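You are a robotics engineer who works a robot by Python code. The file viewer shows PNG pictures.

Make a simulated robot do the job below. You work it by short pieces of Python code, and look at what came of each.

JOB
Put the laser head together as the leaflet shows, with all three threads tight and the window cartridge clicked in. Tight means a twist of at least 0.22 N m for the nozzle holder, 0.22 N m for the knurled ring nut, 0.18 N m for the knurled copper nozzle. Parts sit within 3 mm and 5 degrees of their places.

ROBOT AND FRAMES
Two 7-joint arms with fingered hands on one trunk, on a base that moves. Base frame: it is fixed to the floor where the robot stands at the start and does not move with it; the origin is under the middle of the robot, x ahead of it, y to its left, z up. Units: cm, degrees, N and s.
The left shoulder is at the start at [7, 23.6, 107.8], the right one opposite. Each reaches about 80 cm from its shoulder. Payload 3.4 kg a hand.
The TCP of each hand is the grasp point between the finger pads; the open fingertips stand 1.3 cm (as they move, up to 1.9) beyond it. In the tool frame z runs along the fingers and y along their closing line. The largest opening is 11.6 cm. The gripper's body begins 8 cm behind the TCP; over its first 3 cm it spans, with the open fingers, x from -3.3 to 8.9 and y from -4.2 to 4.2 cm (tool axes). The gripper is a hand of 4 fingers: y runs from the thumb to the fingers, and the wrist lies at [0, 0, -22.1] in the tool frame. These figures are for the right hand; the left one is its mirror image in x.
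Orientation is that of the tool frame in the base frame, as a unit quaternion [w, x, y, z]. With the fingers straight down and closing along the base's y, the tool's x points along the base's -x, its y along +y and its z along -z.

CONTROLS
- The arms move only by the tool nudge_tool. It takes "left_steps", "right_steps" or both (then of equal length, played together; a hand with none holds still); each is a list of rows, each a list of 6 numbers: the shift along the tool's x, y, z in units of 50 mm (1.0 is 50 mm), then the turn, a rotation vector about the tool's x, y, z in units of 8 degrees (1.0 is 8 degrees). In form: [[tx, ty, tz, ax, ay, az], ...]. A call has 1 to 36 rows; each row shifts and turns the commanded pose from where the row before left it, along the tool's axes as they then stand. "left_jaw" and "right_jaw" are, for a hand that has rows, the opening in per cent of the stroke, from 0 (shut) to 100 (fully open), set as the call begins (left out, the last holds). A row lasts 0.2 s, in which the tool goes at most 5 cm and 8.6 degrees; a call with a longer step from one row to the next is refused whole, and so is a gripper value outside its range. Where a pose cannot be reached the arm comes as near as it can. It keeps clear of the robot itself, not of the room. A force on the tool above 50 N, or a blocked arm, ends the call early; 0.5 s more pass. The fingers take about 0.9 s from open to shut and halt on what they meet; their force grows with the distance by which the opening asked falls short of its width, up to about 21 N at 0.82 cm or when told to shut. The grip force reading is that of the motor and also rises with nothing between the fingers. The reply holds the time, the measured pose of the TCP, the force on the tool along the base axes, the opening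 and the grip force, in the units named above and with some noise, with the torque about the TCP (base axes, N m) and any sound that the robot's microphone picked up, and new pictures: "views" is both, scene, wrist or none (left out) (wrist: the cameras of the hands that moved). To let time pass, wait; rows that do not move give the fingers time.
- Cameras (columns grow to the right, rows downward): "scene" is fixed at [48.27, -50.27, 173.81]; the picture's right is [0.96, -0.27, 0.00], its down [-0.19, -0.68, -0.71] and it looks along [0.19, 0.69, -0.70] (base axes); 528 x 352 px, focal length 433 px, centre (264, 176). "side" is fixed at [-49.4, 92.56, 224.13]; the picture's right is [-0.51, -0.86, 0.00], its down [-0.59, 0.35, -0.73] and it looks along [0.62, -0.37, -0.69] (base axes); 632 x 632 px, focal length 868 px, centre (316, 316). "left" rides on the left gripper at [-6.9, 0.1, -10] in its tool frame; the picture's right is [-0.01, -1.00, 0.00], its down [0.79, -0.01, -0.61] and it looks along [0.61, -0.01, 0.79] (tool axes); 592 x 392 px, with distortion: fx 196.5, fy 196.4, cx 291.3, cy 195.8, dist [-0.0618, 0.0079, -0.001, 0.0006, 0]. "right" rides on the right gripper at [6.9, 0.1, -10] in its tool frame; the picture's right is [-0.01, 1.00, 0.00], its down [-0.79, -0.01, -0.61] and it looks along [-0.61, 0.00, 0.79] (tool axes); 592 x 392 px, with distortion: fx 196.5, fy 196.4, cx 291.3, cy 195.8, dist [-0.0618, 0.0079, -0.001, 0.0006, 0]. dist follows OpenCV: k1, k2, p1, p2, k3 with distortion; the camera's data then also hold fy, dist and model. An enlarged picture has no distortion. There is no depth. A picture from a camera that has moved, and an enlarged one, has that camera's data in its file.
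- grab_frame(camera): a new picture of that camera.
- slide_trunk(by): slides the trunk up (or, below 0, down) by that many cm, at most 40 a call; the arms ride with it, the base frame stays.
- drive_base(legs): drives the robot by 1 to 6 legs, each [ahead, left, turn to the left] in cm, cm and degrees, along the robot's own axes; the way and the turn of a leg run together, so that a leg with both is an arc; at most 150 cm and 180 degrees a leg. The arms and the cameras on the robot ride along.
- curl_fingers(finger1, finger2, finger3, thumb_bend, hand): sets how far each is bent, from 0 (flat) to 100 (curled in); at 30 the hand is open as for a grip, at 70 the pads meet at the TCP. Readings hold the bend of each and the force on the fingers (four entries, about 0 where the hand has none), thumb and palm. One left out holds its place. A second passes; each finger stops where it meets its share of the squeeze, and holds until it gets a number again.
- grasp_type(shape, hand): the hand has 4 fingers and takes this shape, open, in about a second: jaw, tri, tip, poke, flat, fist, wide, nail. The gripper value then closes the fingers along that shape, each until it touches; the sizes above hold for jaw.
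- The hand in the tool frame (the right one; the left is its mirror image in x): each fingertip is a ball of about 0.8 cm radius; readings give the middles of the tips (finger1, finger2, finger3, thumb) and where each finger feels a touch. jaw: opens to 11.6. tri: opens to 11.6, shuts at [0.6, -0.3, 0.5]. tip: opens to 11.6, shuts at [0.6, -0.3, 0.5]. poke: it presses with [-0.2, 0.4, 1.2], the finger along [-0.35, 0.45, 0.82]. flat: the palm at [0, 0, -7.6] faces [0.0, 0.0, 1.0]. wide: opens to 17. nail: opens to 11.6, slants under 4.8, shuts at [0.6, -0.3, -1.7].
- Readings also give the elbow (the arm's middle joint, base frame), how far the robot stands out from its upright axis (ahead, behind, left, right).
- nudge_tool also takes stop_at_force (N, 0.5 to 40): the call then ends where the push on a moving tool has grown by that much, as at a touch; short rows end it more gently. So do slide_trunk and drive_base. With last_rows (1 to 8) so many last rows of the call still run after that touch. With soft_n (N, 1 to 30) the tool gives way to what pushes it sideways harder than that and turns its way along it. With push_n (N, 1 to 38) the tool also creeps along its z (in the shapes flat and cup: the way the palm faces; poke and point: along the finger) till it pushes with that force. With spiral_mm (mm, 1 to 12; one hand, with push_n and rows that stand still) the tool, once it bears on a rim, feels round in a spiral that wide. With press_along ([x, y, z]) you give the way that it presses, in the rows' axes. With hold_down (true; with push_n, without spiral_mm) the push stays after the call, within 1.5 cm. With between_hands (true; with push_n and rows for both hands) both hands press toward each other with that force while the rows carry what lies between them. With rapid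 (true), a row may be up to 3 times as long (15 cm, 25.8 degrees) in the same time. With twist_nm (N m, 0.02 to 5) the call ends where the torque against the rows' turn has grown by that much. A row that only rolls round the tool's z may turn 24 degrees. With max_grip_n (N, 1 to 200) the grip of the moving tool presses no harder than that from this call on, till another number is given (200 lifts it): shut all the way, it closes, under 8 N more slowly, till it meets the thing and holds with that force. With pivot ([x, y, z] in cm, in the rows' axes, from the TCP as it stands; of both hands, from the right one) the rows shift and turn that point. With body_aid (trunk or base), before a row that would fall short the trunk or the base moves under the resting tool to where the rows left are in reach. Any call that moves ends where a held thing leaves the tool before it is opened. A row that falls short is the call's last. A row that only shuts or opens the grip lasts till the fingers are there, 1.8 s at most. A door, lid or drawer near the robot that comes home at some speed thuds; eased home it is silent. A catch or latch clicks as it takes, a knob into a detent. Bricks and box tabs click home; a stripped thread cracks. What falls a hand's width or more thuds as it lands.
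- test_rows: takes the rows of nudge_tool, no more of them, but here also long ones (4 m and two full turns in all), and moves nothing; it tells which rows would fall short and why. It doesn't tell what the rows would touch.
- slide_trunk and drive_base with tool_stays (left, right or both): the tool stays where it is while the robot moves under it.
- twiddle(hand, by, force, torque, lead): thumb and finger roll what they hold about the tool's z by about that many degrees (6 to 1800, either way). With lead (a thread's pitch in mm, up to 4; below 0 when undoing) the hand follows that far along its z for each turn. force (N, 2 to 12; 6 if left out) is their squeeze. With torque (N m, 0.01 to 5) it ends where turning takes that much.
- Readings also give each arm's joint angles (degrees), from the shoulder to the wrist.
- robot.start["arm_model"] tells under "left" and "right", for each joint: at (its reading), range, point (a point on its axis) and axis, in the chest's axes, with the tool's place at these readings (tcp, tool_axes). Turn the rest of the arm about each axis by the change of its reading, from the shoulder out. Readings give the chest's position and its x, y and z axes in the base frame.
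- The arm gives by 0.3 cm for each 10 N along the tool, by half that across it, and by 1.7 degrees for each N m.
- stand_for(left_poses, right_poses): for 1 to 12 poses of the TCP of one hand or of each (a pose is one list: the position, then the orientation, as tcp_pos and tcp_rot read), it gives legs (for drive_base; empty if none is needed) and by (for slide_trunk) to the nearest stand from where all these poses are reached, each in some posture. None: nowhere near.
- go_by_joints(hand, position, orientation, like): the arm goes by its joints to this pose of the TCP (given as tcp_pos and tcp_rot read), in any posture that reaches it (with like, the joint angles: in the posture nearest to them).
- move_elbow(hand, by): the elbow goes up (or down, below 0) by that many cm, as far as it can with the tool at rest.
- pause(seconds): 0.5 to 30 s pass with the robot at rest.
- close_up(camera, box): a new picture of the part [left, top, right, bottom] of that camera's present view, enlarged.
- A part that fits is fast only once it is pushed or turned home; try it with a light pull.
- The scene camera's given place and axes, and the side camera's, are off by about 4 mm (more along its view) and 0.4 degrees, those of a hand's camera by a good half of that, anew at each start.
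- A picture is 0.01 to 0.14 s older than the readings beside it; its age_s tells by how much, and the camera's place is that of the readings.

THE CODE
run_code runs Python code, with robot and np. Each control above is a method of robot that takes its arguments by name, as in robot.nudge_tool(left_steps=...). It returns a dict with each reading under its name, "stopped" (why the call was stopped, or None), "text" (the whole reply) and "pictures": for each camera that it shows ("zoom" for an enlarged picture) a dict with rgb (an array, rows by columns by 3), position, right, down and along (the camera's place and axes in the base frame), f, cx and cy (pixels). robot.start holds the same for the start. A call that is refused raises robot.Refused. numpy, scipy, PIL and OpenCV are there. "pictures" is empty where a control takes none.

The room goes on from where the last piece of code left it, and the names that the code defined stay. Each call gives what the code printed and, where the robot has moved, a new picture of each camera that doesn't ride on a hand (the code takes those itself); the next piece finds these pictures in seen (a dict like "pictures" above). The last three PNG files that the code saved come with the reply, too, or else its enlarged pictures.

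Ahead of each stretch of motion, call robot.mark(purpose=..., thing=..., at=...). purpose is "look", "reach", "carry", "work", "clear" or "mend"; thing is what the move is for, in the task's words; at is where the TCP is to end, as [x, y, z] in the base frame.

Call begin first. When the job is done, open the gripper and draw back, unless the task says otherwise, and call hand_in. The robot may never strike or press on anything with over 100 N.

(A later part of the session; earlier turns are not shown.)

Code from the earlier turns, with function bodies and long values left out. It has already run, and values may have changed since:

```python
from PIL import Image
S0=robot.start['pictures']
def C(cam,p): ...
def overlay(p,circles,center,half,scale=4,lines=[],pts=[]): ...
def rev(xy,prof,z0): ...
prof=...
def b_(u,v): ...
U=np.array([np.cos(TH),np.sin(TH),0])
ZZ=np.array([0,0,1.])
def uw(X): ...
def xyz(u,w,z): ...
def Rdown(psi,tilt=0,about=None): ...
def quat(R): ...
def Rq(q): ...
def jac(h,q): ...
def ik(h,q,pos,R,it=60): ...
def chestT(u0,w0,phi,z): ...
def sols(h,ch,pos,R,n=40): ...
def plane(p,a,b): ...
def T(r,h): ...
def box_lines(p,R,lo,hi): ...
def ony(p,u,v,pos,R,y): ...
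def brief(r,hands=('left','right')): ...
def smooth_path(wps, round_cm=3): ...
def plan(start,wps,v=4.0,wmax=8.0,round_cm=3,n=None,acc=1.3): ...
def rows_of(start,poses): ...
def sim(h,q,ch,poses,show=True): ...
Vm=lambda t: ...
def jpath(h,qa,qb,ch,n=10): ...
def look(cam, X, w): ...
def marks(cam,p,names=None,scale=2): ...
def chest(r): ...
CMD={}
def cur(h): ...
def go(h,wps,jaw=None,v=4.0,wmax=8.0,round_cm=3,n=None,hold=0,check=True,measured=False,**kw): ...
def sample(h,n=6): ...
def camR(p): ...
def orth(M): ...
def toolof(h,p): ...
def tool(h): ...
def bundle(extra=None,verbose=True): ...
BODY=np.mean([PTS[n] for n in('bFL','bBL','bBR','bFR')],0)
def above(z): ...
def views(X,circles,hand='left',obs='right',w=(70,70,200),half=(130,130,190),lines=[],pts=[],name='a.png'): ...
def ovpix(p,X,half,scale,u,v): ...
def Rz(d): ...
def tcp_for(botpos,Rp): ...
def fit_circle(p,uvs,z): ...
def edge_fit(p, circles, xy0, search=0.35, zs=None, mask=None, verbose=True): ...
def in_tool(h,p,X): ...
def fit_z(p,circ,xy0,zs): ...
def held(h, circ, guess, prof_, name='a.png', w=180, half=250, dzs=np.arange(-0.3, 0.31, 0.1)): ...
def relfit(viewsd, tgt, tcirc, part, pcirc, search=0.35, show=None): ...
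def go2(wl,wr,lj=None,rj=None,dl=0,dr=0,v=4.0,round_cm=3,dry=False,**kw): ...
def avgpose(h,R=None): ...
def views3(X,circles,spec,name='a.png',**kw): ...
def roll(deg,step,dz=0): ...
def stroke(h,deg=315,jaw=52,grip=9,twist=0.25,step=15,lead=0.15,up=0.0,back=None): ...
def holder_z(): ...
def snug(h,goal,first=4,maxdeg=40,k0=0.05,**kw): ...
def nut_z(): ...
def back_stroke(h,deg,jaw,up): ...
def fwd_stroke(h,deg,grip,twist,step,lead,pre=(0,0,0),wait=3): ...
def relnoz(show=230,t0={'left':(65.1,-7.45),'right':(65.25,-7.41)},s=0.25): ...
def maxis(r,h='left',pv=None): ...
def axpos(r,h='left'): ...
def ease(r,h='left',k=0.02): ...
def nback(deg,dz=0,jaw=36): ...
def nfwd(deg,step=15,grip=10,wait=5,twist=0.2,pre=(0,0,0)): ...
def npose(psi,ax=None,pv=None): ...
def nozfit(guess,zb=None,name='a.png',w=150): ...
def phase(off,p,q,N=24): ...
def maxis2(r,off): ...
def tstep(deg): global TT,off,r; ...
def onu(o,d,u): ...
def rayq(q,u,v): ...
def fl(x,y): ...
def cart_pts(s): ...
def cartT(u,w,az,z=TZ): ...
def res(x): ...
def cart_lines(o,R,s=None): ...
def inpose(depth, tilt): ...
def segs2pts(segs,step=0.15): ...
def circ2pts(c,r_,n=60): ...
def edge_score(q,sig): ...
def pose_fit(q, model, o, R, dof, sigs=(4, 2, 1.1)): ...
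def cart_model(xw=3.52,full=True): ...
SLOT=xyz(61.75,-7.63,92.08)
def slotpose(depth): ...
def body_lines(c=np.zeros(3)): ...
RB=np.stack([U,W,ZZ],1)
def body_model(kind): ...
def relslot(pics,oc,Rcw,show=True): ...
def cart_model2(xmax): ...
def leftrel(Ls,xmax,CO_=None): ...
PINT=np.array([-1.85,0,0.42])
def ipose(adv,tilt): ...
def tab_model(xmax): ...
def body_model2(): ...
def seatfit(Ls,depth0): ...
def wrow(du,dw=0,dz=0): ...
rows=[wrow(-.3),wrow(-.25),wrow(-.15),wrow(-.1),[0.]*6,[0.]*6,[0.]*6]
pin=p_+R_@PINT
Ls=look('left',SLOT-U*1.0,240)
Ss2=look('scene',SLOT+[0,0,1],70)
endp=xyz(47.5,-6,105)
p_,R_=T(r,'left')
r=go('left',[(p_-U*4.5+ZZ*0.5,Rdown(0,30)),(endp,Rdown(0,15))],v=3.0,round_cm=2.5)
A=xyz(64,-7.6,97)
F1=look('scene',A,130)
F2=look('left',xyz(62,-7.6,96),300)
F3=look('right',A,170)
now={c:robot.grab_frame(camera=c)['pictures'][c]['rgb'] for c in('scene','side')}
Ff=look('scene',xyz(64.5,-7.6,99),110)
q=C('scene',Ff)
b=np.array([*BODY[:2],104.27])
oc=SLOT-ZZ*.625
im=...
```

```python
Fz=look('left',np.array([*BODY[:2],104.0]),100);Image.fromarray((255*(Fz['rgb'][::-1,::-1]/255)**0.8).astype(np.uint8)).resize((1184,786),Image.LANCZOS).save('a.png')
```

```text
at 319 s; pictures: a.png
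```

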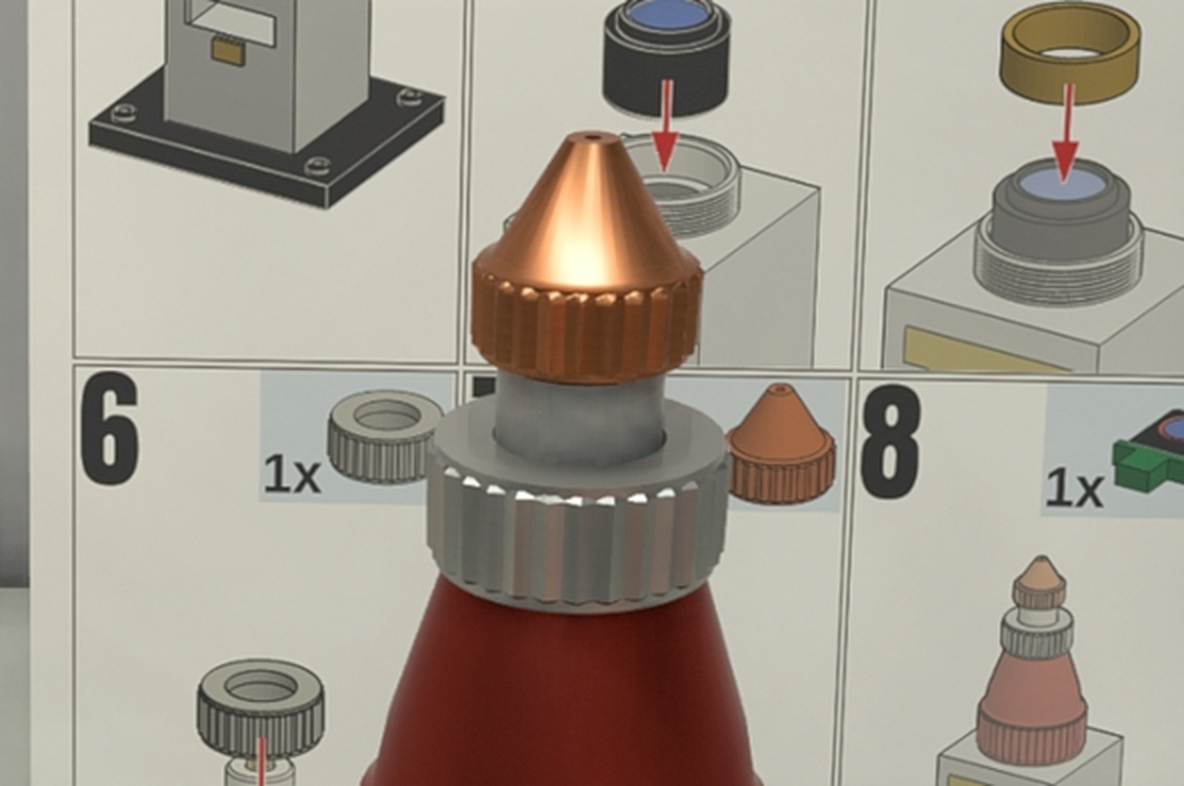

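Request:
hand_in()

```text
Handed in.
```

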